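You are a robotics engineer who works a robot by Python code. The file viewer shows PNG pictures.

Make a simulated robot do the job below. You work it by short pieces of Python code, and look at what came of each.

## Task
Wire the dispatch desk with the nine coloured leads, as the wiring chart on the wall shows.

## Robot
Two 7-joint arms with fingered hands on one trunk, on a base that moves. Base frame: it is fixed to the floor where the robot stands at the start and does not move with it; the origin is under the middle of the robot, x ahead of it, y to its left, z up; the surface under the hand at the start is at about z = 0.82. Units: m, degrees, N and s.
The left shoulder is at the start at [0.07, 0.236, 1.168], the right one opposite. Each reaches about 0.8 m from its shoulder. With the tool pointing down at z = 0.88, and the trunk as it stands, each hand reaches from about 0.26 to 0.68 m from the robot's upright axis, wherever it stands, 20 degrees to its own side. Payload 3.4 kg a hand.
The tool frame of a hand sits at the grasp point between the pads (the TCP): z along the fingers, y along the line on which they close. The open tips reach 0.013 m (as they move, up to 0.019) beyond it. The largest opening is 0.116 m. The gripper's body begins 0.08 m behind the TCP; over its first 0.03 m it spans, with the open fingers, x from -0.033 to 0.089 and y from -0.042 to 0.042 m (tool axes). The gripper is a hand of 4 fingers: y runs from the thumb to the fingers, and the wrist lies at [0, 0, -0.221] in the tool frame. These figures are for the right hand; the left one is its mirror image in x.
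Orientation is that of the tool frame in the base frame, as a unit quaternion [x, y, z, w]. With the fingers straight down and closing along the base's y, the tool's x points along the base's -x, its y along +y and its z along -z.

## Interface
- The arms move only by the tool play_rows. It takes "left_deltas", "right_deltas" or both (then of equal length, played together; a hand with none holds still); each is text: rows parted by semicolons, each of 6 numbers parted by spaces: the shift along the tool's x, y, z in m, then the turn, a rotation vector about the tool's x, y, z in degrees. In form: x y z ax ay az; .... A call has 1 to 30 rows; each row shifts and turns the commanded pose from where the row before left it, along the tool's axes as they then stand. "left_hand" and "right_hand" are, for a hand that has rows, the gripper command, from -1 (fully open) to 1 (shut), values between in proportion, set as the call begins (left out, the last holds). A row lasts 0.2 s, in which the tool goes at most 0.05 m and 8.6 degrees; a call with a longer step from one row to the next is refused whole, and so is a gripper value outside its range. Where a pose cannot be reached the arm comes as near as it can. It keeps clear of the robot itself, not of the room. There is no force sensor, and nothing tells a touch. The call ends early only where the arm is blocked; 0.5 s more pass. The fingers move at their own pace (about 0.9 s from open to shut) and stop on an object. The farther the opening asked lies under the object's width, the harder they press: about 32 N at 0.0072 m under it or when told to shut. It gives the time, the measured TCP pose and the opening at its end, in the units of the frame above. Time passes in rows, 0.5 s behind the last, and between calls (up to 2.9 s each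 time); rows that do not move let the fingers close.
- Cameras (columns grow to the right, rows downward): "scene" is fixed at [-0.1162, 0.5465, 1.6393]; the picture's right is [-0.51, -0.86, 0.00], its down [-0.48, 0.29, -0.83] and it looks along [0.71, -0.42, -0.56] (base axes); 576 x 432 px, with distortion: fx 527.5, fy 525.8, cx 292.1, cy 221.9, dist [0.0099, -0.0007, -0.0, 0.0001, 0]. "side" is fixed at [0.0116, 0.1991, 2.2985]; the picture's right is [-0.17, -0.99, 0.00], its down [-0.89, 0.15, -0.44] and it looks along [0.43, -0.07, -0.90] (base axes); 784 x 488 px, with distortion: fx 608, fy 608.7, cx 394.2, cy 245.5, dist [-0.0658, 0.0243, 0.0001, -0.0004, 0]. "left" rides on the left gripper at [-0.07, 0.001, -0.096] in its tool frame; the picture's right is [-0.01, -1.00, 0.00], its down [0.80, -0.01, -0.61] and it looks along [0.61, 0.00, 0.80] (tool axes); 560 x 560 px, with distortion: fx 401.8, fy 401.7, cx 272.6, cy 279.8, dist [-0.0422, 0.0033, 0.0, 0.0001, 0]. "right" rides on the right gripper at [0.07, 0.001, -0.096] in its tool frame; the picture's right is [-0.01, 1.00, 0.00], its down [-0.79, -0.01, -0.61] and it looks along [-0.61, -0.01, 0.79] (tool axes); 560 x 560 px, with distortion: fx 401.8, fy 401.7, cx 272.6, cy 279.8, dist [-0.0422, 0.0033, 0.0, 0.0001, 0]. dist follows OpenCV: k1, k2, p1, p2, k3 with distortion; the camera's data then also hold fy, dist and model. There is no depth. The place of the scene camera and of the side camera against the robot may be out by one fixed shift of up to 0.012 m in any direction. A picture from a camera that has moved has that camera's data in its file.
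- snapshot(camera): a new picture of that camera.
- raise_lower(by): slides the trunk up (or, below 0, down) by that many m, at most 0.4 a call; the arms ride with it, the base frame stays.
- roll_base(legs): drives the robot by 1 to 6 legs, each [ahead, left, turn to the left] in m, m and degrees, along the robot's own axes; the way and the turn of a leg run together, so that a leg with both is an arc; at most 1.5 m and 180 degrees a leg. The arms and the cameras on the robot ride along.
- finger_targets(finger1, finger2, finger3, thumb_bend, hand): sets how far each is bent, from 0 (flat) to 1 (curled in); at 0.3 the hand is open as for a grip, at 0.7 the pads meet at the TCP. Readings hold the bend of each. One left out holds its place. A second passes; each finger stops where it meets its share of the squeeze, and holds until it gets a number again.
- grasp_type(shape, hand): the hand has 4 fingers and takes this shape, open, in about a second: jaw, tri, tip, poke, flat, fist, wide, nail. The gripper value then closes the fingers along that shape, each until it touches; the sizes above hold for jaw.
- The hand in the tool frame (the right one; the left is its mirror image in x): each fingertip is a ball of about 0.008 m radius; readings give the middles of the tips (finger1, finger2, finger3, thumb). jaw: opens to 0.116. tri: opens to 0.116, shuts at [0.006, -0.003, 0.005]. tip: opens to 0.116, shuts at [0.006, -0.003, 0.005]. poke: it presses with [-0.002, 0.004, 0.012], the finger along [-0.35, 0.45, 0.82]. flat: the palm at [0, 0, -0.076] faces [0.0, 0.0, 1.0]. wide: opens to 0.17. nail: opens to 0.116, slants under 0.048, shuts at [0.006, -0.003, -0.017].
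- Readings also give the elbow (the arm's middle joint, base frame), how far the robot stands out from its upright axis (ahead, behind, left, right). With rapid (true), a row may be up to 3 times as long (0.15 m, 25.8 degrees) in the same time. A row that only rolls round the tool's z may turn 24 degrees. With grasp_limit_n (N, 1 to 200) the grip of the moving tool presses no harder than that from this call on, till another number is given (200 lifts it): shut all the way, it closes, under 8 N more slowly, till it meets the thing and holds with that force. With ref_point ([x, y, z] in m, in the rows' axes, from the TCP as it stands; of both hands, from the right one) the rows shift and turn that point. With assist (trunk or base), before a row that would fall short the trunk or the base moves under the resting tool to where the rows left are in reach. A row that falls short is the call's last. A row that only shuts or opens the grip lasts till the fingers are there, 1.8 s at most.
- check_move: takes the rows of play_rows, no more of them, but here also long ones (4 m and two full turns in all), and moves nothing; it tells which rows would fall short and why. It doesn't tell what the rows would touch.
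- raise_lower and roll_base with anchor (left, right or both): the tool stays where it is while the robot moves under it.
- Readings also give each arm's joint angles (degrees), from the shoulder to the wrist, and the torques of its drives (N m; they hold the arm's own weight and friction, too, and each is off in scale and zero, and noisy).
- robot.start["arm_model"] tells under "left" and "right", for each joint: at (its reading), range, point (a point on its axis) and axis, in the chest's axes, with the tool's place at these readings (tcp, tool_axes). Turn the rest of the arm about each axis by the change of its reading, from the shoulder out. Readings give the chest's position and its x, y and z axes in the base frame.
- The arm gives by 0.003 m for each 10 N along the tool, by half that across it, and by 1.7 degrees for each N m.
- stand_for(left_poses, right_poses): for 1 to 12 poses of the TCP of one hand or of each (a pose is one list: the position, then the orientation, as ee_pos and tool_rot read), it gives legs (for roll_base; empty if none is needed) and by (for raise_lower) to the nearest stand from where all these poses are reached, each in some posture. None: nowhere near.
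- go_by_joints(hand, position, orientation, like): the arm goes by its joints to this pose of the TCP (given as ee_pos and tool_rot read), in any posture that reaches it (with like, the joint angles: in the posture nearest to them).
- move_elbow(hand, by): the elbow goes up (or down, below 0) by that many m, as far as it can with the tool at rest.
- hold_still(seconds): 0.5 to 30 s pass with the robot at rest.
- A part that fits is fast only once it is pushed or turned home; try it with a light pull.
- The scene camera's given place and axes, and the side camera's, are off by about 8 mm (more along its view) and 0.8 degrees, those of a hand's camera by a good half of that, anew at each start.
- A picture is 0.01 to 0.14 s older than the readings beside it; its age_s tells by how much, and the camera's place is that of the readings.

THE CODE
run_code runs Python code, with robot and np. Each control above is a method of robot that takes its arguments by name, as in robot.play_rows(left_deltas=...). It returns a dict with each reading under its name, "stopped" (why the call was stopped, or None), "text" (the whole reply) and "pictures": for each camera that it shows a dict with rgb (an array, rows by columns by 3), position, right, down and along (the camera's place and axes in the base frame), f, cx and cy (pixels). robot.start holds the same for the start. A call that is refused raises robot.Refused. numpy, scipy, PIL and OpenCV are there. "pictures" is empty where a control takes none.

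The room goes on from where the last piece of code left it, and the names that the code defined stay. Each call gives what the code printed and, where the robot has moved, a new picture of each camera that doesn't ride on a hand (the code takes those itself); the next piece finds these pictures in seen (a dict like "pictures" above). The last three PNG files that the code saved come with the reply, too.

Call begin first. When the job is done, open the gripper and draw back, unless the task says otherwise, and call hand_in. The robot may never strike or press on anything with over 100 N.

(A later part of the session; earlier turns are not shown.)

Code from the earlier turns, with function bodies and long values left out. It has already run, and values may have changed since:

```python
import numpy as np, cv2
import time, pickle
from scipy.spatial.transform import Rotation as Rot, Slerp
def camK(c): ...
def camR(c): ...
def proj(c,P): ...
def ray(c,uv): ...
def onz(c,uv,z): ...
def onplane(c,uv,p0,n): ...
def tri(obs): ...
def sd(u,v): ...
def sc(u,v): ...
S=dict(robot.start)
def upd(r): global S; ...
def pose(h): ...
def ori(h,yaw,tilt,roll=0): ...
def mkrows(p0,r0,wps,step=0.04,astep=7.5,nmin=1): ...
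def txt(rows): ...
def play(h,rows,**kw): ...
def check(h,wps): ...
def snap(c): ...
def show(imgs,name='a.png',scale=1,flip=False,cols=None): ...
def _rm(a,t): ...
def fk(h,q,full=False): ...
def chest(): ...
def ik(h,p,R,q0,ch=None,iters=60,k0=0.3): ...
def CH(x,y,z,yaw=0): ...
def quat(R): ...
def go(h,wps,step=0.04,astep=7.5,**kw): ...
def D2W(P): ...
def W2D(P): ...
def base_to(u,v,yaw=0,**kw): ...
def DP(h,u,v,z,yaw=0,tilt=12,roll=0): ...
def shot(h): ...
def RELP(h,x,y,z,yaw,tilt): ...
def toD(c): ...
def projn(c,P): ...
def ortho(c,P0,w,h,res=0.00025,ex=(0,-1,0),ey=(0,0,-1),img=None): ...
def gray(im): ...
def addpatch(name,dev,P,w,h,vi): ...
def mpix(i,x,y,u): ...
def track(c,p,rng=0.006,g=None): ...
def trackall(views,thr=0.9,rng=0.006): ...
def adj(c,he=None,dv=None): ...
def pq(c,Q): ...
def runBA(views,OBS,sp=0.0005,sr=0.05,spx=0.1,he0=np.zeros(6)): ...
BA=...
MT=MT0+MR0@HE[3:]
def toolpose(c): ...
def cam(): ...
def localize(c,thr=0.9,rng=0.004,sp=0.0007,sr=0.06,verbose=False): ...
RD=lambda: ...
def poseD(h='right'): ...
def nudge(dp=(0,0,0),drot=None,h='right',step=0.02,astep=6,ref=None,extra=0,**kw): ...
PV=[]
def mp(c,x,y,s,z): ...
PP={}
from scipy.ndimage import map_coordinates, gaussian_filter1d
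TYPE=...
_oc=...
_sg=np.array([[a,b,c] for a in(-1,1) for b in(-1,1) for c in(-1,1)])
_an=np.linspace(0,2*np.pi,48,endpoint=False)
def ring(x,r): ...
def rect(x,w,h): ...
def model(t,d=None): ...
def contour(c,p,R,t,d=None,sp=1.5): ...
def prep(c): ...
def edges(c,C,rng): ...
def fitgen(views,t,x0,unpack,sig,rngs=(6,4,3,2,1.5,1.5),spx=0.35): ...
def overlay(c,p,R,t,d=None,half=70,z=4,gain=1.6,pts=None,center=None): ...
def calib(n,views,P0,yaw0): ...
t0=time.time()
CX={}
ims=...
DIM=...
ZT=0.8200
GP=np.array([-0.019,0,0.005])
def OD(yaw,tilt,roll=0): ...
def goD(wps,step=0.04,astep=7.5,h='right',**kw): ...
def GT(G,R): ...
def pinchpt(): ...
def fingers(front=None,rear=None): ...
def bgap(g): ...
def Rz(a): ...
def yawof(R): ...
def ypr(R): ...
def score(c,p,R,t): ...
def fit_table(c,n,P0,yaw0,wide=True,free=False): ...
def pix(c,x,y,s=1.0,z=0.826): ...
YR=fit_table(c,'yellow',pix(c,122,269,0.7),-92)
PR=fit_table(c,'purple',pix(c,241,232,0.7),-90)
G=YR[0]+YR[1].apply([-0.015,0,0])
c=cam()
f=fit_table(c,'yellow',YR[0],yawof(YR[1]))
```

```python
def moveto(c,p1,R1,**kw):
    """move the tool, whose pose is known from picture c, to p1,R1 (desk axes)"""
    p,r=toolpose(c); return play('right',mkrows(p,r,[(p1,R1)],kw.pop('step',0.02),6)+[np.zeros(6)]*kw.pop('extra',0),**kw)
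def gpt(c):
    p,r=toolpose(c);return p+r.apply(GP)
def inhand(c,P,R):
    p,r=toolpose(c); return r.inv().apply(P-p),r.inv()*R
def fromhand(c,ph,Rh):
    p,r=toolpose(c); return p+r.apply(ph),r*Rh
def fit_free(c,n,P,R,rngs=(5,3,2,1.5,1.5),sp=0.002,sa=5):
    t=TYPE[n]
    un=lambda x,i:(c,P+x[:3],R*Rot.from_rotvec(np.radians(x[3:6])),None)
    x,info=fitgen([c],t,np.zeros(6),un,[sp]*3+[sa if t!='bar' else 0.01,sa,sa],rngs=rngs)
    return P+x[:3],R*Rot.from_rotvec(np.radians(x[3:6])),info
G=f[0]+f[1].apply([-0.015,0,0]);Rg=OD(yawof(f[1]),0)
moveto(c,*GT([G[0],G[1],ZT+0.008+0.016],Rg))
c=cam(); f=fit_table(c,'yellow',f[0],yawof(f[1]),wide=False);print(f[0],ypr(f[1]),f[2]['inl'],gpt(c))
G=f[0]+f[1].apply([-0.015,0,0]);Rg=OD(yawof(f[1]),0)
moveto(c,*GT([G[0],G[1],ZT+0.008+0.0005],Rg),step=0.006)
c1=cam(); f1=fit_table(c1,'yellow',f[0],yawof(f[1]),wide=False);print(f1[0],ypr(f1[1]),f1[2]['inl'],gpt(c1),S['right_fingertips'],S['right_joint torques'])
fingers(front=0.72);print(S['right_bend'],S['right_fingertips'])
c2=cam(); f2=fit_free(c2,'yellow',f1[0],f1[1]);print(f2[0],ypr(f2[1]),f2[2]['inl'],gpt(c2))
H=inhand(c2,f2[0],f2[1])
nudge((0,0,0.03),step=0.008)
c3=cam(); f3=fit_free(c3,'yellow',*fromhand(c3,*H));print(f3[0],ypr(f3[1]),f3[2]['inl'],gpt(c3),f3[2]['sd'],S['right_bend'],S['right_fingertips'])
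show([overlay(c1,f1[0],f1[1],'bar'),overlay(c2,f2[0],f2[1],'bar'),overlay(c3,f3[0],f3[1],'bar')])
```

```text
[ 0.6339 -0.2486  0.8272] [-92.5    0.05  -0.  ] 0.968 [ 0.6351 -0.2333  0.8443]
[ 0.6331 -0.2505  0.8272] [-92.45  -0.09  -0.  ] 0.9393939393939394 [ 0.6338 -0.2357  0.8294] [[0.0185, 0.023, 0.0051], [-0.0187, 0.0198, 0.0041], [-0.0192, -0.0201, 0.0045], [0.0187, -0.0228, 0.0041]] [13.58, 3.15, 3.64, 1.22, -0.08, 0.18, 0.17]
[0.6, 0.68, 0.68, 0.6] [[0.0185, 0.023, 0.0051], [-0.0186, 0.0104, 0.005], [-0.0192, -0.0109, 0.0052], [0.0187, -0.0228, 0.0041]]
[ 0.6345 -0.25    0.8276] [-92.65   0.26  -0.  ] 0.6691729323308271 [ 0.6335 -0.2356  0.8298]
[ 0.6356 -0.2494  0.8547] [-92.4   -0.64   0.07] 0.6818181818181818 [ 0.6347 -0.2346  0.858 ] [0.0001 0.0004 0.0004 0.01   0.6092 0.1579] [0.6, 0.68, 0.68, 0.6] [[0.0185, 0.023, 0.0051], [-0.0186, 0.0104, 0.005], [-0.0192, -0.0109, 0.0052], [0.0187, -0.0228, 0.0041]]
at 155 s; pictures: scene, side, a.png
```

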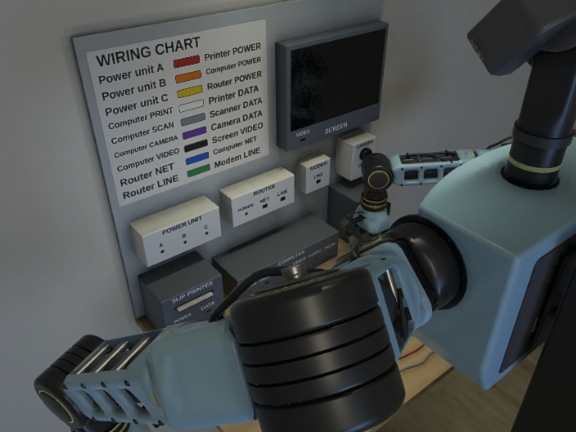

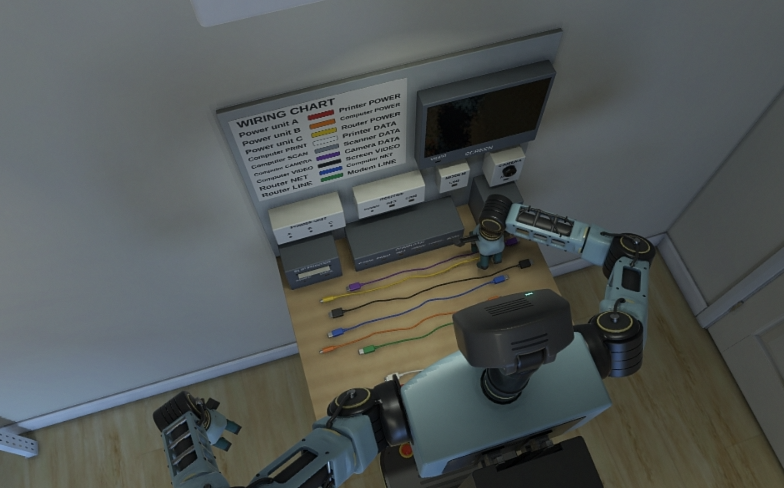

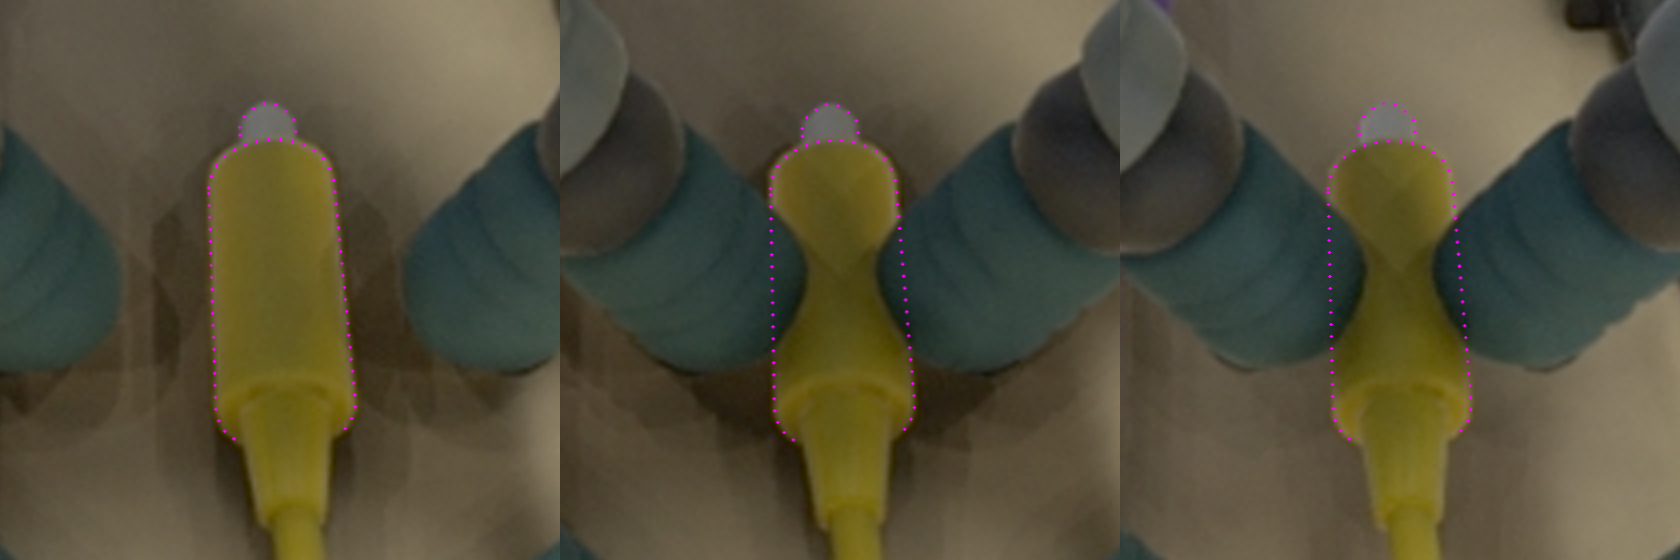

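```python
nudge((-0.01,0.02,0.03))
upd(robot.raise_lower(by=0.16)); print(pinchpt(),S['trunk travel left (down, up)'])
base_to(0.17,0.22); print(pinchpt())
g=pinchpt()
goD([GT([0.62,0.07,1.2],OD(-90,0)),GT([0.60,0.08,1.33],OD(-90,0))],step=0.025); print(pinchpt(),S['right_joint angles'])
c=cam();show([c],flip=True)
```

```text
[ 0.6261 -0.215   1.0472] [-0.916, 0.024]
[0.6221 0.0322 1.0474]
[0.601  0.0838 1.3306] [104.8, 37.0, -81.1, 102.4, 105.4, -104.4, 67.8]
at 165 s; pictures: scene, side, a.png
```

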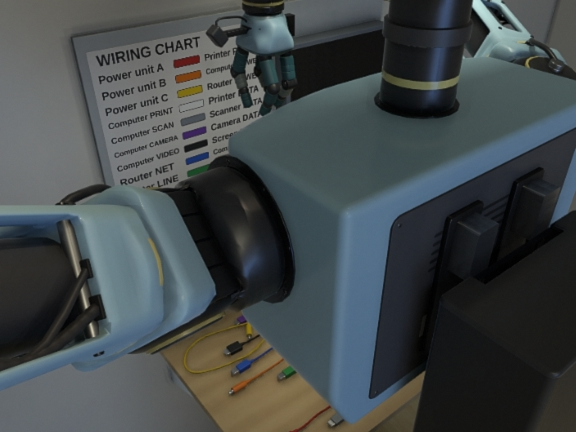

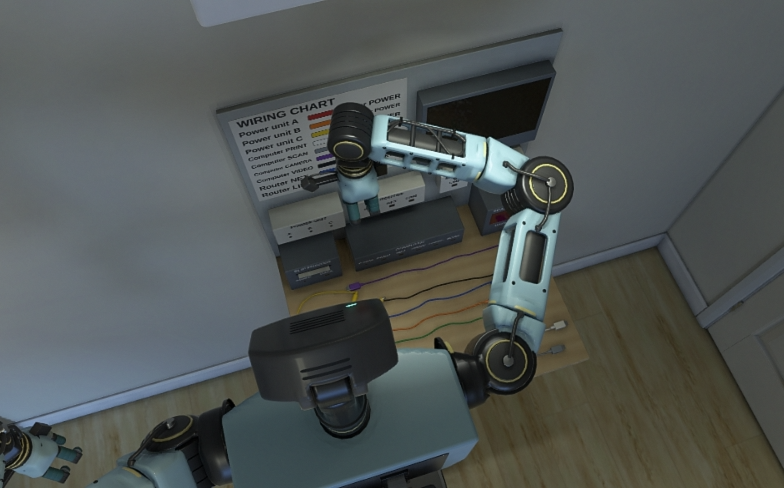

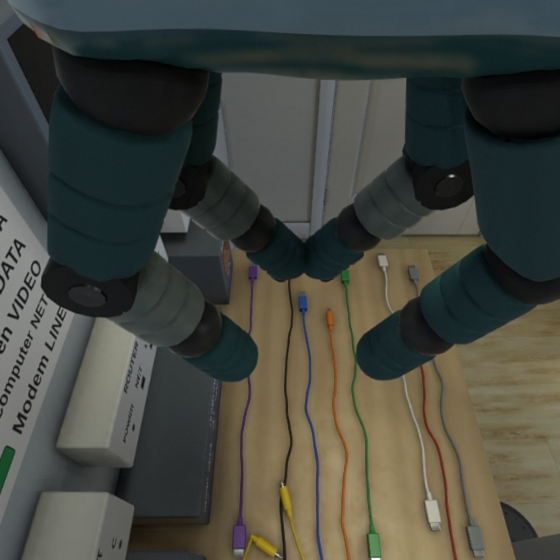

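```python
def drawtips(c,im=None,z=1,r=0.008):
    p,R=toolpose(c);im=np.ascontiguousarray(np.clip(255*(c['rgb']/255.)**(1/1.8),0,255).astype(np.uint8))
    im=cv2.resize(im,None,fx=z,fy=z,interpolation=cv2.INTER_CUBIC)
    for t in c['tips']:
        P=p+R.apply(t);d=P-c['position'];n=d/np.linalg.norm(d);a=np.cross(n,[0.3,0.2,1]);a/=np.linalg.norm(a);b=np.cross(n,a)
        for q in projn(c,P+r*(np.outer(np.cos(_an),a)+np.outer(np.sin(_an),b))):
            cv2.circle(im,(int((q[0]+.5)*z),int((q[1]+.5)*z)),1,(255,0,255),-1)
    return im[::-1,::-1]
show([drawtips(c1,z=3)[600:1250,500:1350],drawtips(c3,z=3)[600:1250,500:1350]],'b.png')
goD([GT([0.56,0.10,1.15],OD(-45,0)),GT([0.56,0.14,1.05],OD(0,-10))])
fingers(front=0,rear=0)
c=cam();show([c],flip=True,scale=1.5)
```

```text
at 173 s; pictures: scene, side, b.png, a.png
```

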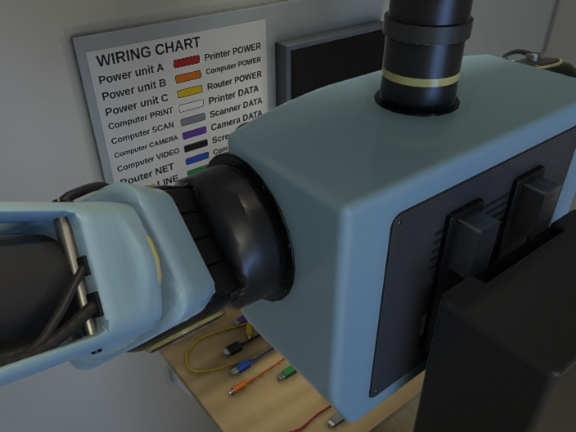

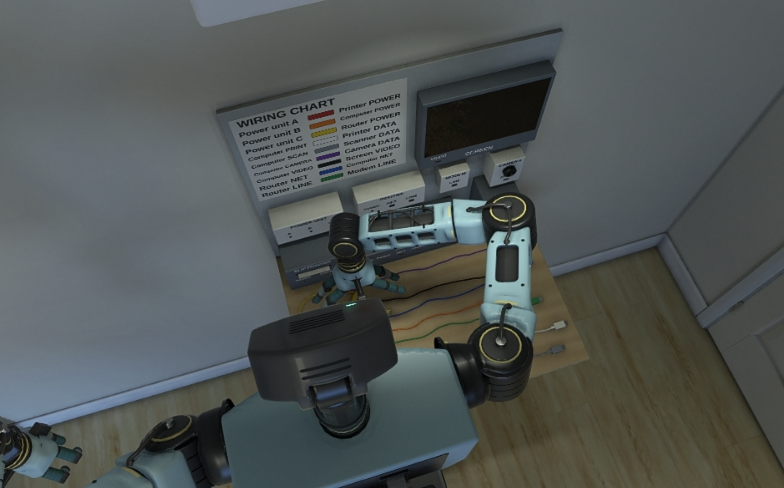

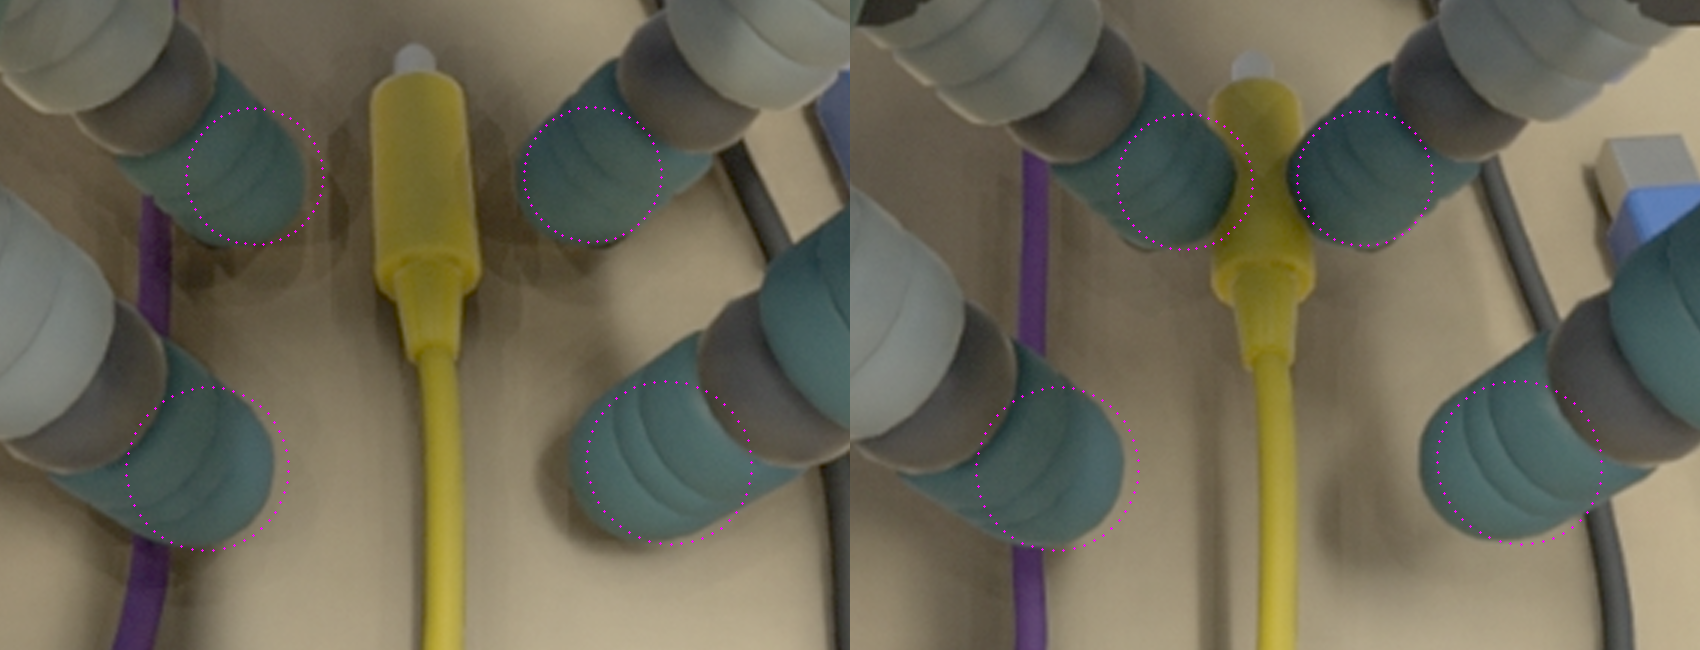

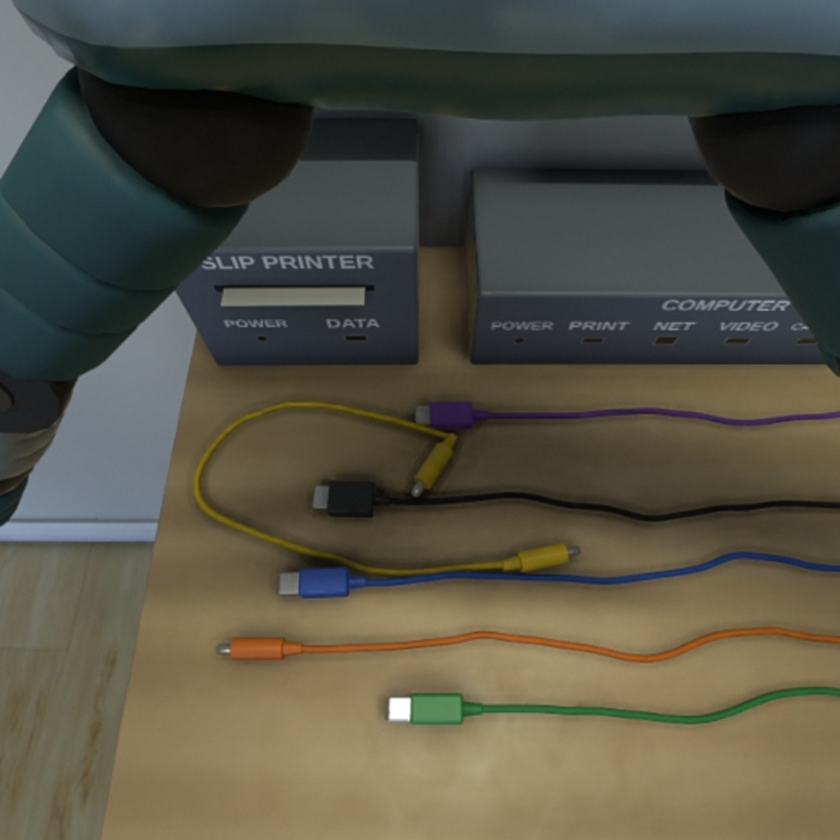

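```python
MT[1]-=0.0014
CY=c
def tips(): return np.round(np.array(S['right_fingertips'])*1000,1).tolist()
upd(robot.grasp_type(shape='nail',hand='right'))
play('right',[[0]*6],right_hand=0.6);print('nail',S['right_gripper_width'],S['right_bend'],tips())
ims=[drawtips(cam())]
upd(robot.finger_targets(finger1=0,thumb_bend=0,hand='right'));upd(robot.finger_targets(finger1=0,thumb_bend=0,hand='right'));print('rear0',S['right_bend'],tips())
ims.append(drawtips(cam()))
for b in (0.70,0.75,0.8):
    upd(robot.finger_targets(finger2=b,finger3=b,hand='right'));print('front',b,S['right_bend'],tips())
ims.append(drawtips(cam()))
fingers(front=0.3)
for b in (0.7,0.75,0.8,0.85,0.9,1.0):
    upd(robot.finger_targets(finger2=b,hand='right'));print('f2',b,S['right_bend'],tips()[1])
fingers(front=0.3)
show(ims)
```

```text
nail 0.0223 [0.67, 0.68, 0.67, 0.48] [[18.4, 18.4, -18.3], [-19.6, 19.6, -18.0], [-18.9, -19.6, -16.4], [19.4, -19.2, -17.6]]
rear0 [0.28, 0.67, 0.67, 0.0] [[18.8, 67.9, 0.2], [-18.7, 19.4, -17.1], [-19.6, -19.5, -16.6], [19.2, -91.6, -11.9]]
front 0.7 [0.0, 0.73, 0.73, 0.0] [[19.3, 91.7, -10.7], [-19.2, 5.2, -3.1], [-19.1, -6.4, -3.0], [19.2, -91.6, -11.9]]
front 0.75 [0.0, 0.72, 0.72, 0.0] [[19.3, 91.7, -10.7], [-19.3, 6.2, 2.1], [-19.4, -5.9, 2.0], [19.2, -91.6, -11.9]]
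front 0.8 [0.0, 0.72, 0.72, 0.0] [[19.3, 91.7, -10.7], [-19.1, 5.8, 0.0], [-18.6, -5.2, 0.9], [19.2, -91.6, -11.9]]
f2 0.7 [0.0, 0.66, 0.3, 0.0] [-18.9, 11.4, 6.9]
f2 0.75 [0.0, 0.75, 0.3, 0.0] [-19.1, 0.3, -0.7]
f2 0.8 [0.0, 0.8, 0.3, 0.0] [-18.1, -7.0, -8.2]
f2 0.85 [0.0, 0.85, 0.3, 0.0] [-19.7, -13.6, -14.6]
f2 0.9 [0.0, 0.9, 0.3, 0.0] [-19.3, -17.6, -24.2]
f2 1.0 [0.0, 1.0, 0.3, 0.0] [-18.8, -21.0, -41.7]
at 193 s; pictures: scene, side, a.png
```

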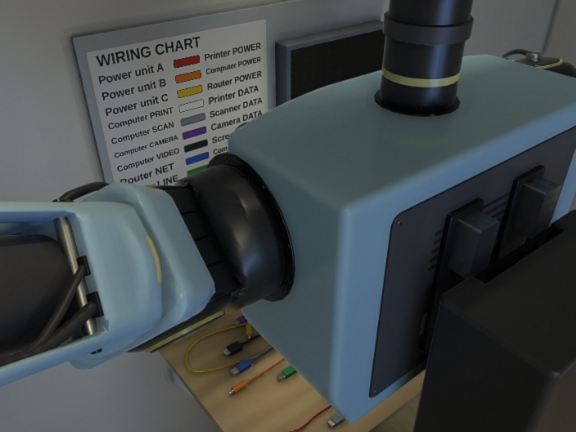

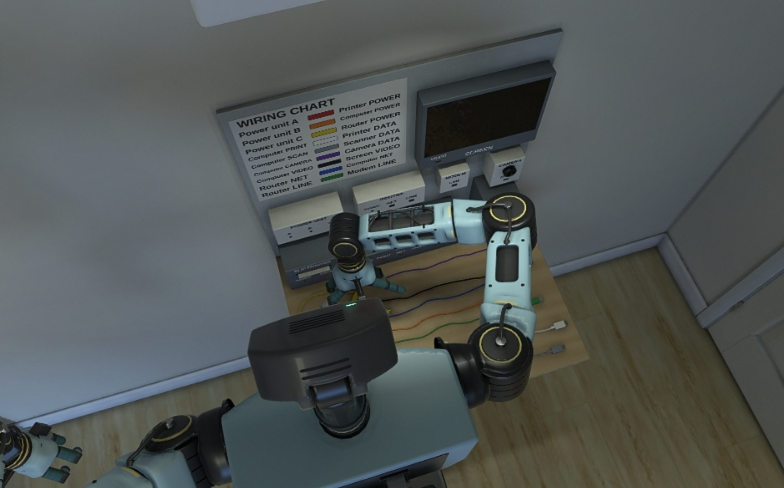

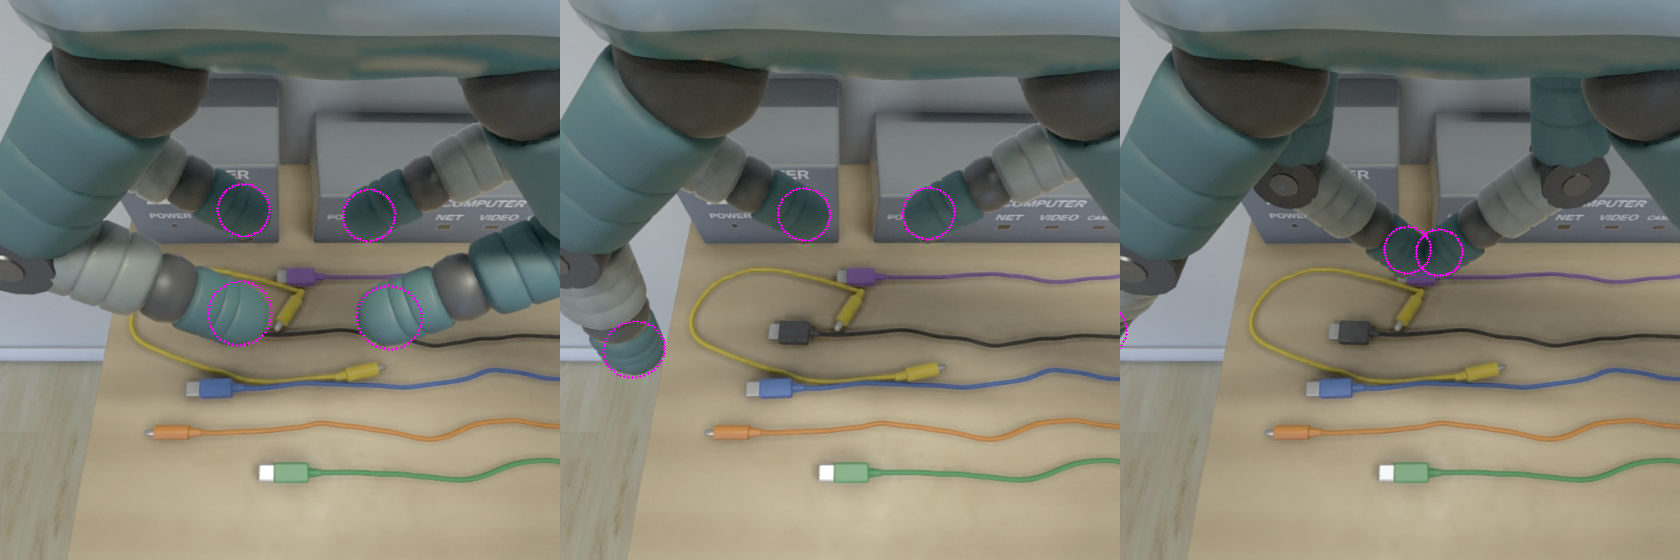

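```python
def fmask(c,r=0.0095):
    p,R=toolpose(c);m=np.zeros((560,560),np.uint8)
    for t in c['tips']:
        for s,rr in ((0,r),(0.006,r),(0.012,r+0.0005),(0.02,r+0.001),(0.03,r+0.001)):
            P=p+R.apply(t+s*np.array([0,np.sign(t[1])*0.62,-0.78]));u=projn(c,P);d=(P-c['position'])@c['along']
            cv2.circle(m,(int(u[0]),int(u[1])),int(rr/d*402),1,-1)
    return m
def camm():
    c=cam();c['mask']=fmask(c);return c
def fit_free(c,n,P,R,rngs=(5,3,2,1.5,1.5),sp=0.002,sa=5):
    t=TYPE[n]
    un=lambda x,i:(c,P+x[:3],R*Rot.from_rotvec(np.radians(x[3:6])),None)
    x,info=fitgen([c],t,np.zeros(6),un,[sp]*3+[sa if t!='bar' else 0.01,sa,sa],rngs=rngs)
    W=info['D'][0][2];info['inl']=float((np.abs(info['r'][W>0.2])<0.8).mean());info['N']=int((W>0.2).sum())
    return P+x[:3],R*Rot.from_rotvec(np.radians(x[3:6])),info
def hstr(H,tilt=0):
    # plug pose in 'level hand' axes: x ahead, y left, z up, from the pinch point
    Rl=OD(0,tilt); return 'pos %s ypr %s'%((Rl.apply(H[0]-GP)*1000).round(1),ypr(Rl*H[1]))
upd(robot.raise_lower(by=-0.15))
base_to(0.10,0.36)
f=fit_table(CY,'orange',pix(CY,231,648,1.5),90);print(f[0],ypr(f[1]),f[2]['inl'])
fingers(front=bgap(0.024),rear=0.6)
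G=f[0]+f[1].apply([-0.015,0,0])
goD([GT([G[0],G[1]-0.03,0.92],OD(60,0)),GT([G[0],G[1],0.865],OD(yawof(f[1]),0))]);print(S['right_joint angles'])
for zz in (0.012,-0.001):
    c=camm(); f=fit_table(c,'orange',f[0],yawof(f[1]),wide=zz>0);print(f[0],ypr(f[1]),f[2]['inl'],gpt(c))
    G=f[0]+f[1].apply([-0.015,0,0]);moveto(c,*GT([G[0],G[1],ZT+0.008+zz],OD(yawof(f[1]),0)),step=0.008)
c1=camm(); f1=fit_free(c1,'orange',f[0],f[1]);H=inhand(c1,*f1[:2]);print('down',hstr(H),gpt(c1),S['right_joint torques'],tips())
fingers(front=0.67);print(S['right_bend'],tips())
c2=camm(); f2=fit_free(c2,'orange',*fromhand(c2,*H));H=inhand(c2,*f2[:2]);print('shut',hstr(H),f2[2]['inl'])
nudge((0,0,0.009),step=0.005)
ims=[overlay(c1,*f1[:2],'bar'),overlay(c2,*f2[:2],'bar')]
for k in range(5):
    c3=camm(); f3=fit_free(c3,'orange',*fromhand(c3,*H));H=inhand(c3,*f3[:2]);print(S['clock'],hstr(H),round(f3[2]['inl'],2),tips()[1:3])
    upd(robot.hold_still(seconds=4))
ims.append(overlay(c3,*f3[:2],'bar'));show(ims)
```

```text
[0.5234 0.2507 0.8258] [89.4  -0.02 -0.  ] 0.9444444444444444
[78.7, 40.3, -107.1, 104.2, 74.7, -68.6, -111.6]
[0.5233 0.2513 0.8273] [90.27  0.04  0.  ] 0.9745762711864406 [0.5239 0.2375 0.865 ]
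[0.5228 0.2509 0.8283] [90.17  0.03  0.  ] 0.9224806201550387 [0.5236 0.2373 0.8411]
down pos [14.5 -0.6 -0.7] ypr [-0.26  0.73  0.08] [0.5229 0.2359 0.8283] [11.11, 1.69, 2.69, -0.52, 0.03, 0.32, 0.06] [[18.2, 22.4, 4.2], [-19.0, 20.3, 5.0], [-19.3, -18.9, 4.0], [18.9, -21.7, 5.3]]
[0.6, 0.68, 0.66, 0.6] [[18.2, 22.4, 4.2], [-18.7, 10.7, 5.8], [-18.5, -13.8, 6.4], [18.6, -22.6, 5.1]]
shut pos [13.8 -1.  -1.6] ypr [-0.16  0.99  0.08] 0.9878048780487805
208.6 pos [13.7 -1.  -2. ] ypr [-0.27  0.88  0.08] 1.0 [[-18.7, 10.7, 5.8], [-19.4, -13.1, 6.0]]
212.6 pos [13.6 -0.9 -1.8] ypr [-0.24  0.73  0.08] 1.0 [[-18.7, 10.7, 5.8], [-19.4, -13.1, 6.0]]
216.6 pos [13.5 -0.9 -1.8] ypr [-0.26  0.77  0.08] 1.0 [[-18.7, 10.7, 5.8], [-19.4, -13.1, 6.0]]
220.6 pos [13.6 -0.9 -1.9] ypr [-0.24  0.74  0.08] 0.99 [[-18.7, 10.7, 5.8], [-19.4, -13.1, 6.0]]
224.6 pos [13.6 -0.9 -1.9] ypr [-0.23  0.64  0.08] 0.99 [[-18.7, 10.7, 5.8], [-19.4, -13.1, 6.0]]
at 229 s; pictures: scene, side, a.png
```

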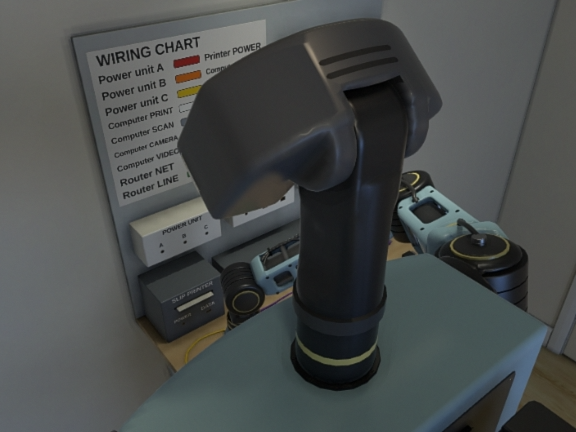

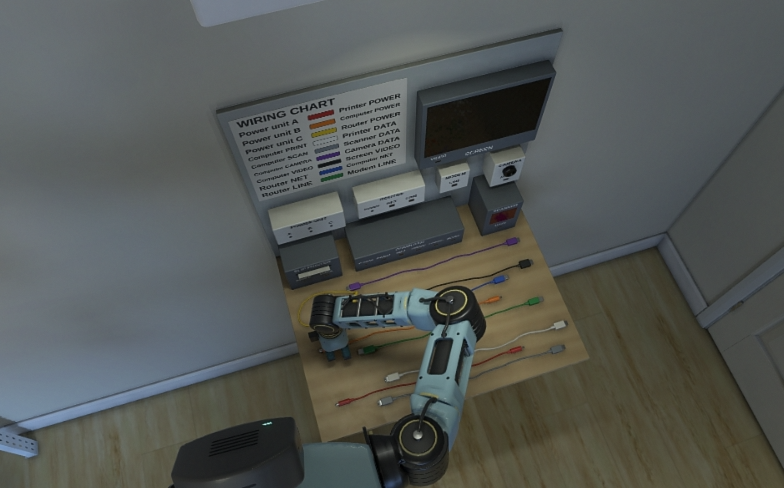

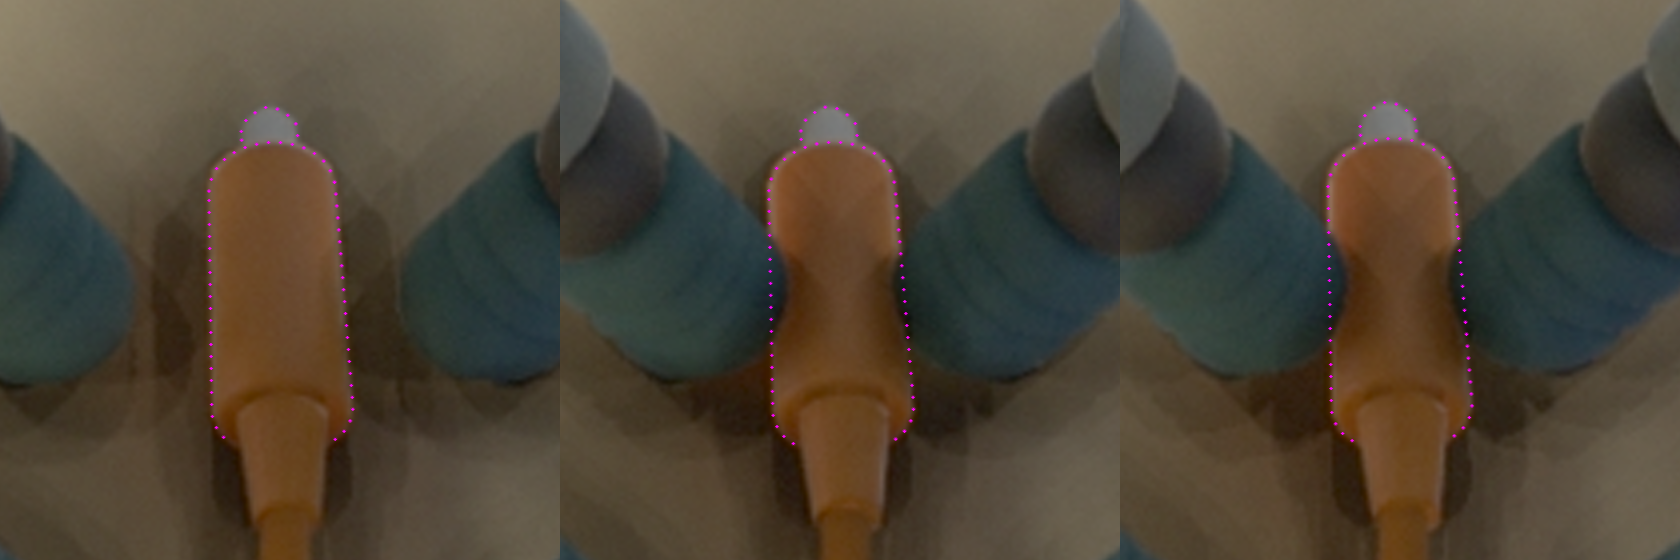

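```python
def look(n,H,loc=False,tilt=None):
    c=camm()
    if loc:
        c=localize(c)
    f=fit_free(c,n,*fromhand(c,*H));H=inhand(c,*f[:2]);return c,f,H
for k in range(3):
    p,r=poseD()
    play('right',mkrows(p,r,[(p+[0.01,-0.02,0.01],r),(p+[-0.01,-0.03,0.0],r),(p+[0,-0.02,0.02],r),(p,r)]*2,0.02))
    c3,f3,H=look('orange',H);print(S['clock'],hstr(H),round(f3[2]['inl'],2),tips()[1:3])
nudge((0,-0.03,0.05));c3,f3,H=look('orange',H);print(S['clock'],hstr(H),round(f3[2]['inl'],2),tips()[1:3])
upd(robot.hold_still(seconds=5));c3,f3,H=look('orange',H);print(S['clock'],hstr(H),round(f3[2]['inl'],2),tips()[1:3])
show([c3['rgb'][::-1,::-1],overlay(c3,*f3[:2],'bar')])
```

```text
232.2 pos [13.9 -1.  -2.2] ypr [-0.26 -0.39  0.08] 1.0 [[-18.7, 10.7, 5.8], [-19.4, -13.1, 6.0]]
235.9 pos [13.8 -0.9 -2.1] ypr [-0.18 -1.    0.08] 1.0 [[-18.7, 10.7, 5.8], [-19.4, -13.1, 6.0]]
239.6 pos [13.8 -0.9 -2.1] ypr [-0.13 -1.52  0.08] 1.0 [[-18.7, 10.7, 5.8], [-19.4, -13.1, 6.0]]
240.6 pos [16.7 -1.  -3.8] ypr [ 0.35 -7.1   0.04] 0.99 [[-18.7, 10.7, 5.8], [-19.4, -13.1, 6.0]]
245.7 pos [17.3 -1.  -4. ] ypr [ 0.47 -9.77  0.03] 0.98 [[-18.7, 10.7, 5.8], [-19.4, -13.1, 6.0]]
at 246 s; pictures: scene, side, a.png
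```

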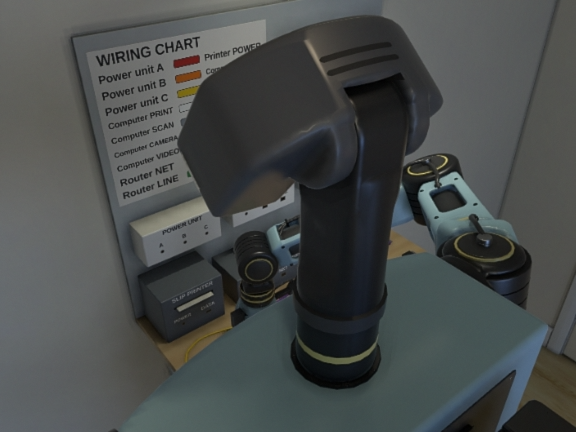

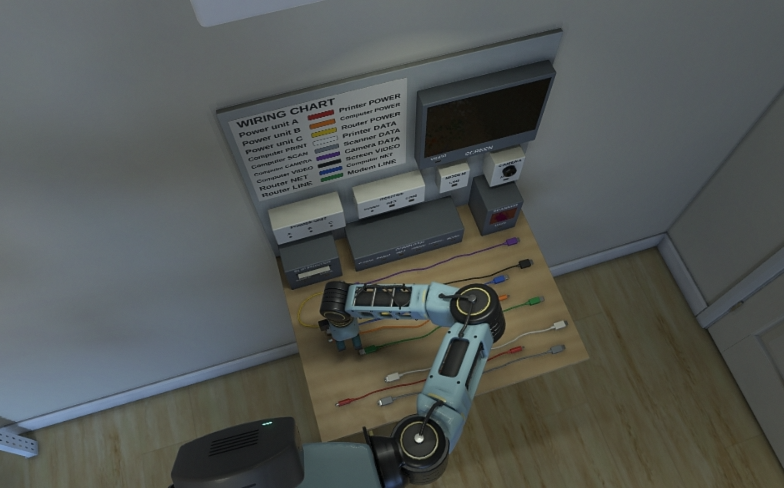

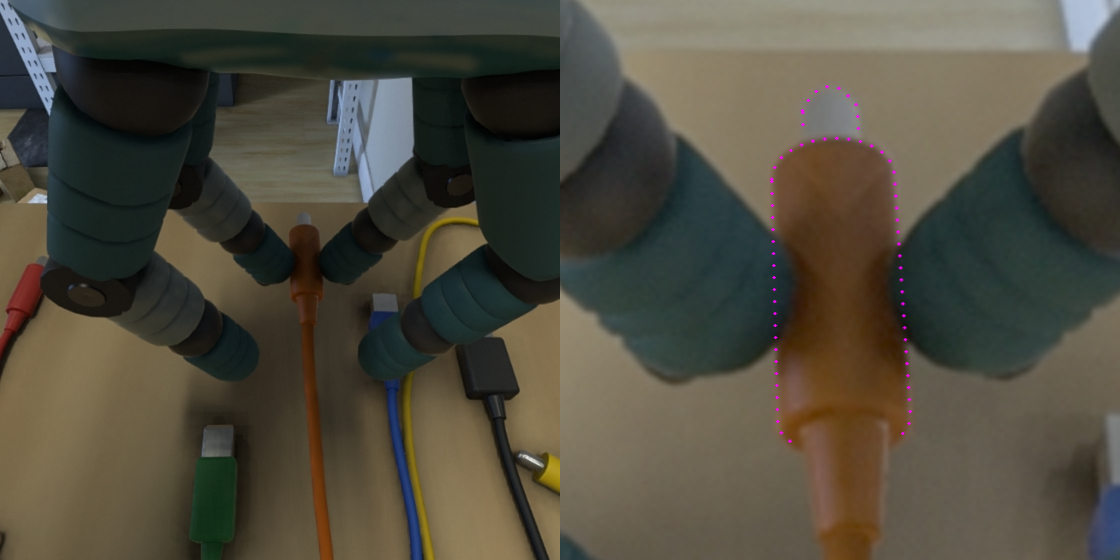

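```python
goD([GT([0.455,0.225,0.86],OD(90,0)),GT([0.455,0.232,ZT+0.0095],OD(90,0))],step=0.012)
fingers(front=bgap(0.024))
c=camm();f=fit_table(c,'orange',gpt(c)+[0,0.014,0],90);print(f[0],ypr(f[1]),f[2]['inl'])
nudge((0,0,0.03));fingers(rear=0)
def pivot_model(H0,x):
    # x: pitch about the pinch line, yaw, roll (deg), slip x,y,z (m) in the tool frame
    dR_=Rot.from_rotvec([0,np.radians(x[0]),0]); R=dR_*H0[1]*Rot.from_rotvec(np.radians([x[2],0,x[1]]))
    piv=H0[2] if len(H0)>2 else GP
    # yaw and roll turn about the pinched point of the plug's axis
    a=H0[1].inv().apply(piv-H0[0]);a[1:]=0
    m=piv+dR_.apply(H0[0]+H0[1].apply(a)-piv)+x[3:6]
    return m-R.apply(a),R
def fit_hand(c,n,H0,x0=np.zeros(6),slip=0.00025,rngs=(6,4,3,2,1.5,1.5)):
    t=TYPE[n];p,r=toolpose(c)
    def un(x,i):
        ph,Rh=pivot_model(H0,x);return c,p+r.apply(ph),r*Rh,None
    best=None
    for da in (0,6,-6):
        xi=np.array(x0,float);xi[0]+=da
        x,info=fitgen([c],t,xi,un,[15,4,4 if t!='bar' else 0.01,slip,0.0015,slip],rngs=rngs,spx=0.7)
        W=info['D'][0][2];info['inl']=float((np.abs(info['r'][W>0.2])<0.8).mean());info['N']=int((W>0.2).sum())
        if best is None or info['inl']*info['N']>best[1]['inl']*best[1]['N']: best=(x,info)
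        if info['inl']>0.9: break
    x,info=best;_,P,R,_=un(x,0);return P,R,info,x
def fit_flat(c,n,P0,yaw0,wide=False):
    t=TYPE[n];z=ZT+DIM[t][2]/2000;res=[]
    un=lambda x,i:(c,np.r_[x[:2],z],Rz(x[2]),None)
    for a,b in [(0,0)]+([(.003,0),(-.003,0),(0,.003),(0,-.003)] if wide else []):
        x,info=fitgen([c],t,np.array([P0[0]+a,P0[1]+b,yaw0]),un,[0.01,0.01,15],rngs=(9,6,4,3,2,1.5) if wide else (5,3,2,1.5))
        W=info['D'][0][2];info['inl']=float(((np.abs(info['r'])<0.9)&(W>0.2)).sum()/max(1,(W>0).sum()))
        res.append((info['inl'],x,info))
        if info['inl']>0.88: break
    _,x,info=max(res,key=lambda r:r[0]); return np.r_[x[:2],z],Rz(x[2]),info
TILT=12;BACK=0.014
for zz in (0.03,0.012,-0.001):
    c=camm(); f=fit_flat(c,'orange',f[0],yawof(f[1]),wide=zz>0.02);print(f[0],ypr(f[1]),round(f[2]['inl'],2),gpt(c))
    G=f[0]+f[1].apply([-BACK,0,0]);moveto(c,*GT([G[0],G[1],ZT+0.008+zz],OD(yawof(f[1]),TILT)),step=0.008)
c1=camm(); f1=fit_flat(c1,'orange',f[0],yawof(f[1]));H0=inhand(c1,*f1[:2]);print('down',hstr(H0,TILT),gpt(c1),tips())
fingers(front=0.672);print(S['right_bend'],tips())
ims=[]
def rep(tag,n,x):
    c=camm();P,R,info,x=fit_hand(c,n,H0,x);print(tag,S['clock'],'x',x[:3].round(1),(x[3:]*1000).round(1),'world ypr',ypr(R),round(info['inl'],2),info['N']);ims.append(overlay(c,P,R,TYPE[n],half=90,z=3));return x
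x=rep('shut','orange',np.zeros(6))
nudge((0,0,0.016),step=0.006);x=rep('lift','orange',x)
fingers(rear=0.62);x=rep('rear .62','orange',x)
fingers(rear=0.695);x=rep('rear .695','orange',x);print(tips())
nudge((0,-0.03,0.04));x=rep('up','orange',x)
upd(robot.hold_still(seconds=6));x=rep('wait','orange',x)
show(ims,cols=3)
```

```text
[0.4544 0.2478 0.8276] [95.63  0.02  0.  ] 0.8208955223880597
[0.4542 0.2486 0.8259] [95.72  0.    0.  ] 0.98 [0.4545 0.2331 0.8585]
[0.4548 0.2493 0.8259] [95.55  0.    0.  ] 1.0 [0.4565 0.2353 0.8587]
[0.4537 0.2495 0.8259] [95.8  0.   0. ] 1.0 [0.4553 0.2354 0.8393]
down pos [13.6 -0.2 -3.4] ypr [-0.28  0.1  -0.12] [0.4559 0.236  0.8294] [[19.6, 92.7, -10.5], [-19.6, 19.5, 4.1], [-18.6, -19.0, 3.9], [18.7, -91.8, -10.9]]
[0.0, 0.67, 0.65, 0.03] [[19.6, 92.7, -10.5], [-19.0, 12.1, 4.0], [-18.8, -14.7, 6.2], [18.7, -91.8, -10.9]]
shut 258.7 x [ 7.5 -0.4  0. ] [ 0.1 -1.1  0.1] world ypr [94.95  7.46 -0.41] 0.84 57
lift 259.8 x [-3.5  0.7  0. ] [ 0.1 -0.6  0.1] world ypr [96.23 -3.29  0.28] 0.8 20
rear .62 262.3 x [-26.7   0.7   0. ] [ 0.1 -0.4  0.1] world ypr [ 96.04 -26.5    0.15] 0.67 33
rear .695 263.2 x [-26.3   1.8   0. ] [ 0.  -0.4  0.1] world ypr [ 97.3  -26.1   -0.41] 0.77 30
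[[18.3, 9.9, 4.6], [-19.4, 11.7, 4.8], [-19.4, -11.5, 6.6], [18.5, -9.9, 5.4]]
up 264.3 x [-20.5   1.9   0. ] [ 0.1 -1.3  0.1] world ypr [ 97.49 -20.29  -0.64] 0.66 35
wait 270.3 x [-22.7   0.3   0. ] [ 0.1 -1.7  0.1] world ypr [ 95.72 -22.48   0.05] 0.71 35
at 270 s; pictures: scene, side, a.png
```

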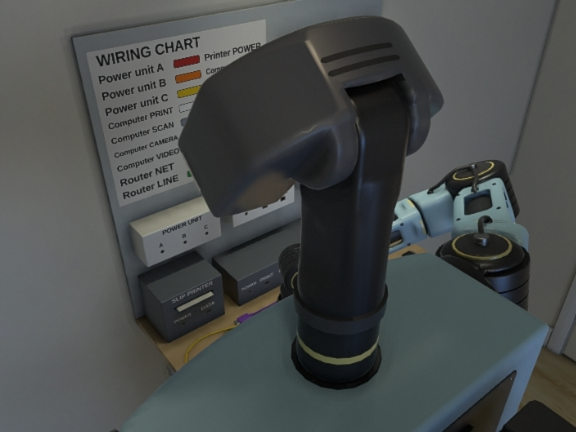

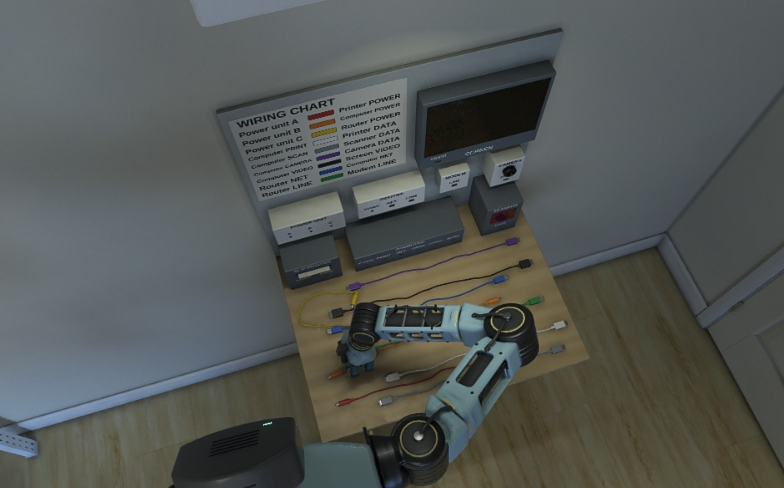

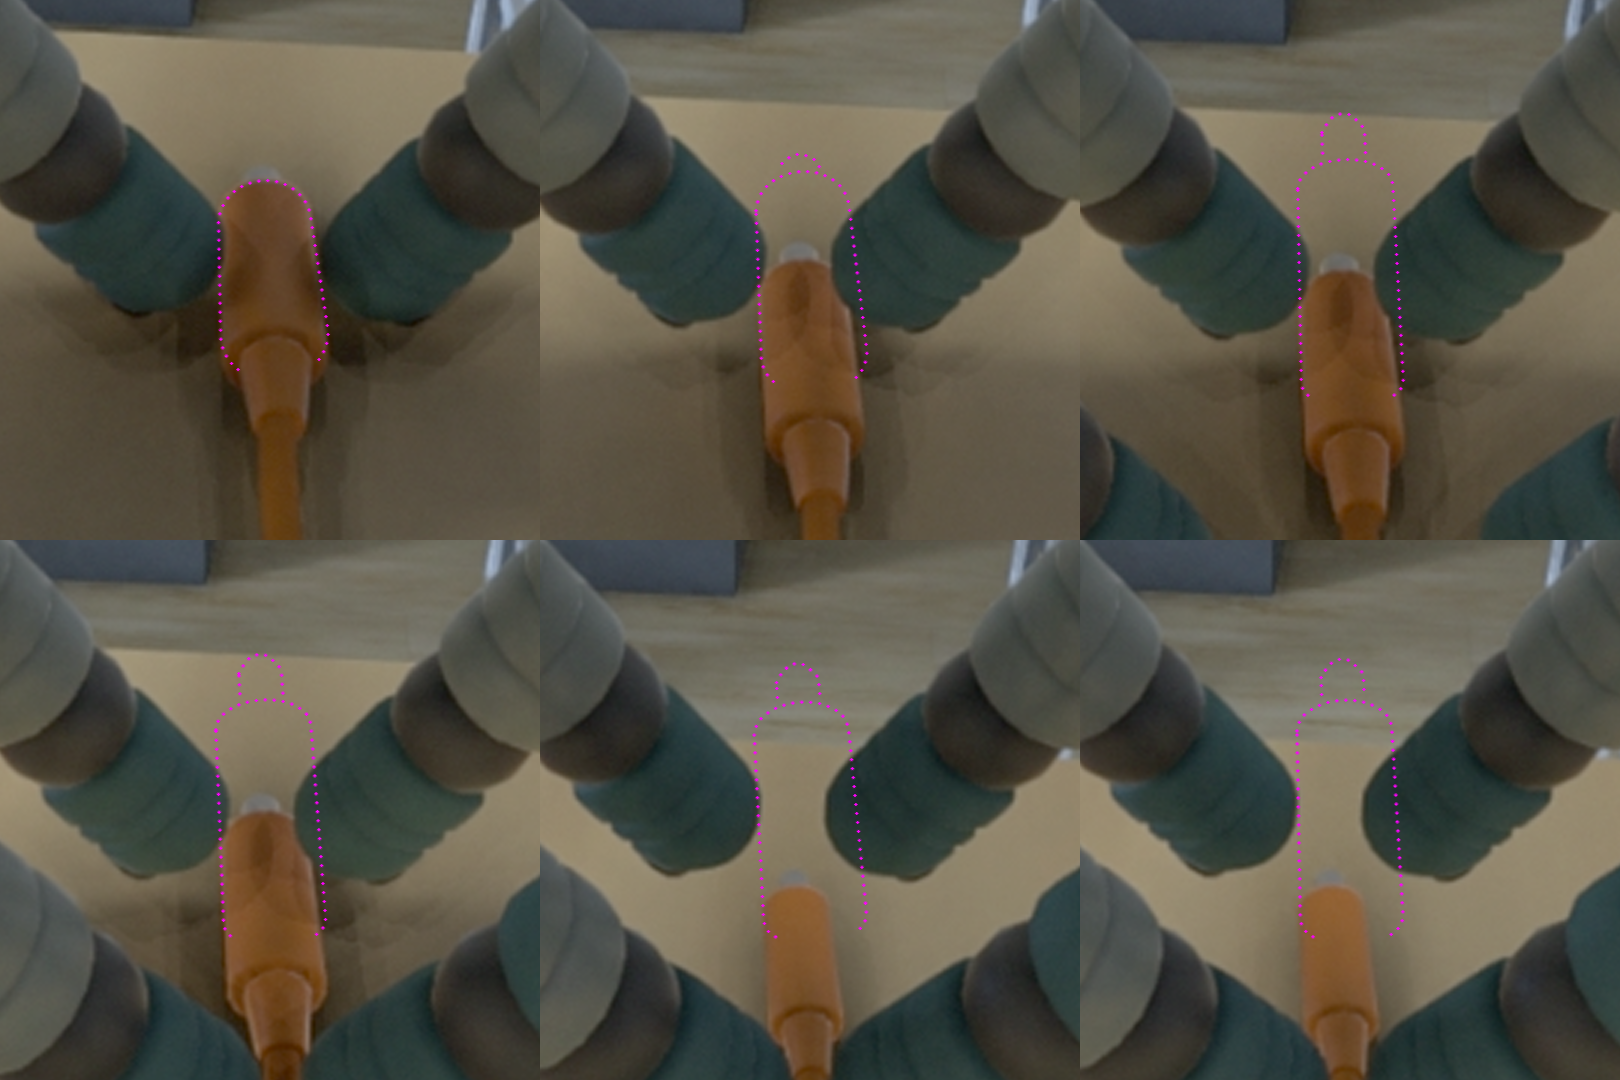

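```python
GPJ=np.array([-0.019,0,0.005]);GPN=np.array([-0.019,0,-0.018])
def grip(v,n=1,**kw): return play('right',[[0]*6]*n,right_hand=float(v),**kw)
def gval(gap): return 1-2*gap/0.116
upd(robot.grasp_type(shape='nail',hand='right'));GP=GPN
grip(gval(0.022),grasp_limit_n=200);print(S['right_gripper_width'],tips())
f=(np.array([0.4537,0.2495,0.8259]),Rz(95.8));TILT=0;BACK=0.014
G=f[0]+f[1].apply([-BACK,0,0]);goD([GT([G[0],G[1],0.86],OD(95.8,0))])
for zz in (0.020,0.0045):
    c=camm(); f=fit_flat(c,'orange',f[0],yawof(f[1]),wide=True);print(f[0],ypr(f[1]),round(f[2]['inl'],2),gpt(c))
    G=f[0]+f[1].apply([-BACK,0,0]);moveto(c,*GT([G[0],G[1],ZT+zz],OD(yawof(f[1]),TILT)),step=0.008)
c1=camm(); f1=fit_flat(c1,'orange',f[0],yawof(f[1]));H0=inhand(c1,*f1[:2]);print('down',hstr(H0,TILT),gpt(c1),tips(),S['right_joint torques'])
ims=[overlay(c1,*f1[:2],'bar',half=90,z=3)]
grip(1,grasp_limit_n=5);print(S['right_gripper_width'],tips())
x=rep('shut','orange',np.zeros(6))
nudge((0,0,0.02),step=0.008);x=rep('lift','orange',x);print(S['right_gripper_width'],tips())
nudge((0,-0.03,0.03));x=rep('up','orange',x)
upd(robot.hold_still(seconds=6));x=rep('wait','orange',x)
ims.append(camm()['rgb'][::-1,::-1])
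show(ims,cols=3)
```

```text
0.0226 [[18.9, 19.5, -17.6], [-18.9, 18.9, -17.9], [-18.7, -18.9, -18.0], [19.5, -18.3, -17.7]]
[0.4543 0.2497 0.8259] [96.7  0.   0. ] 0.96 [0.4532 0.2361 0.8595]
[0.4554 0.2492 0.8259] [96.87  0.    0.  ] 0.93 [0.4575 0.2357 0.8396]
down pos [13.6  0.6 -2.6] ypr [ 0.13 -0.04  0.04] [0.4573 0.2359 0.8286] [[18.9, 19.3, -17.7], [-18.8, 19.2, -18.4], [-18.7, -18.9, -18.0], [19.3, -18.9, -18.0]] [9.71, 1.99, 1.44, -0.39, -0.02, 0.02, 0.15]
0.0068 [[19.8, 11.1, -18.0], [-19.4, 12.5, -17.6], [-18.9, -11.8, -18.0], [19.1, -9.3, -17.8]]
shut 277.1 x [-1.1 -0.2 -0. ] [-0.  -0.5 -0.1] world ypr [96.63 -1.17 -0.08] 0.9 87
lift 278.2 x [-17.5  -0.6  -0. ] [ 0.  -0.4 -0. ] world ypr [ 96.14 -17.52   0.19] 0.69 29
0.0002 [[19.0, 8.8, -17.4], [-18.5, 8.6, -19.7], [-18.7, -7.8, -20.0], [18.2, -5.8, -16.2]]
up 279.2 x [-29.4  -0.8  -0. ] [ 0.  -0.5 -0. ] world ypr [ 95.85 -29.45   0.47] 0.72 36
wait 285.4 x [-30.2  -1.2  -0. ] [ 0.1 -0.6  0. ] world ypr [ 95.41 -30.15   0.73] 0.74 38
at 285 s; pictures: scene, side, a.png
```

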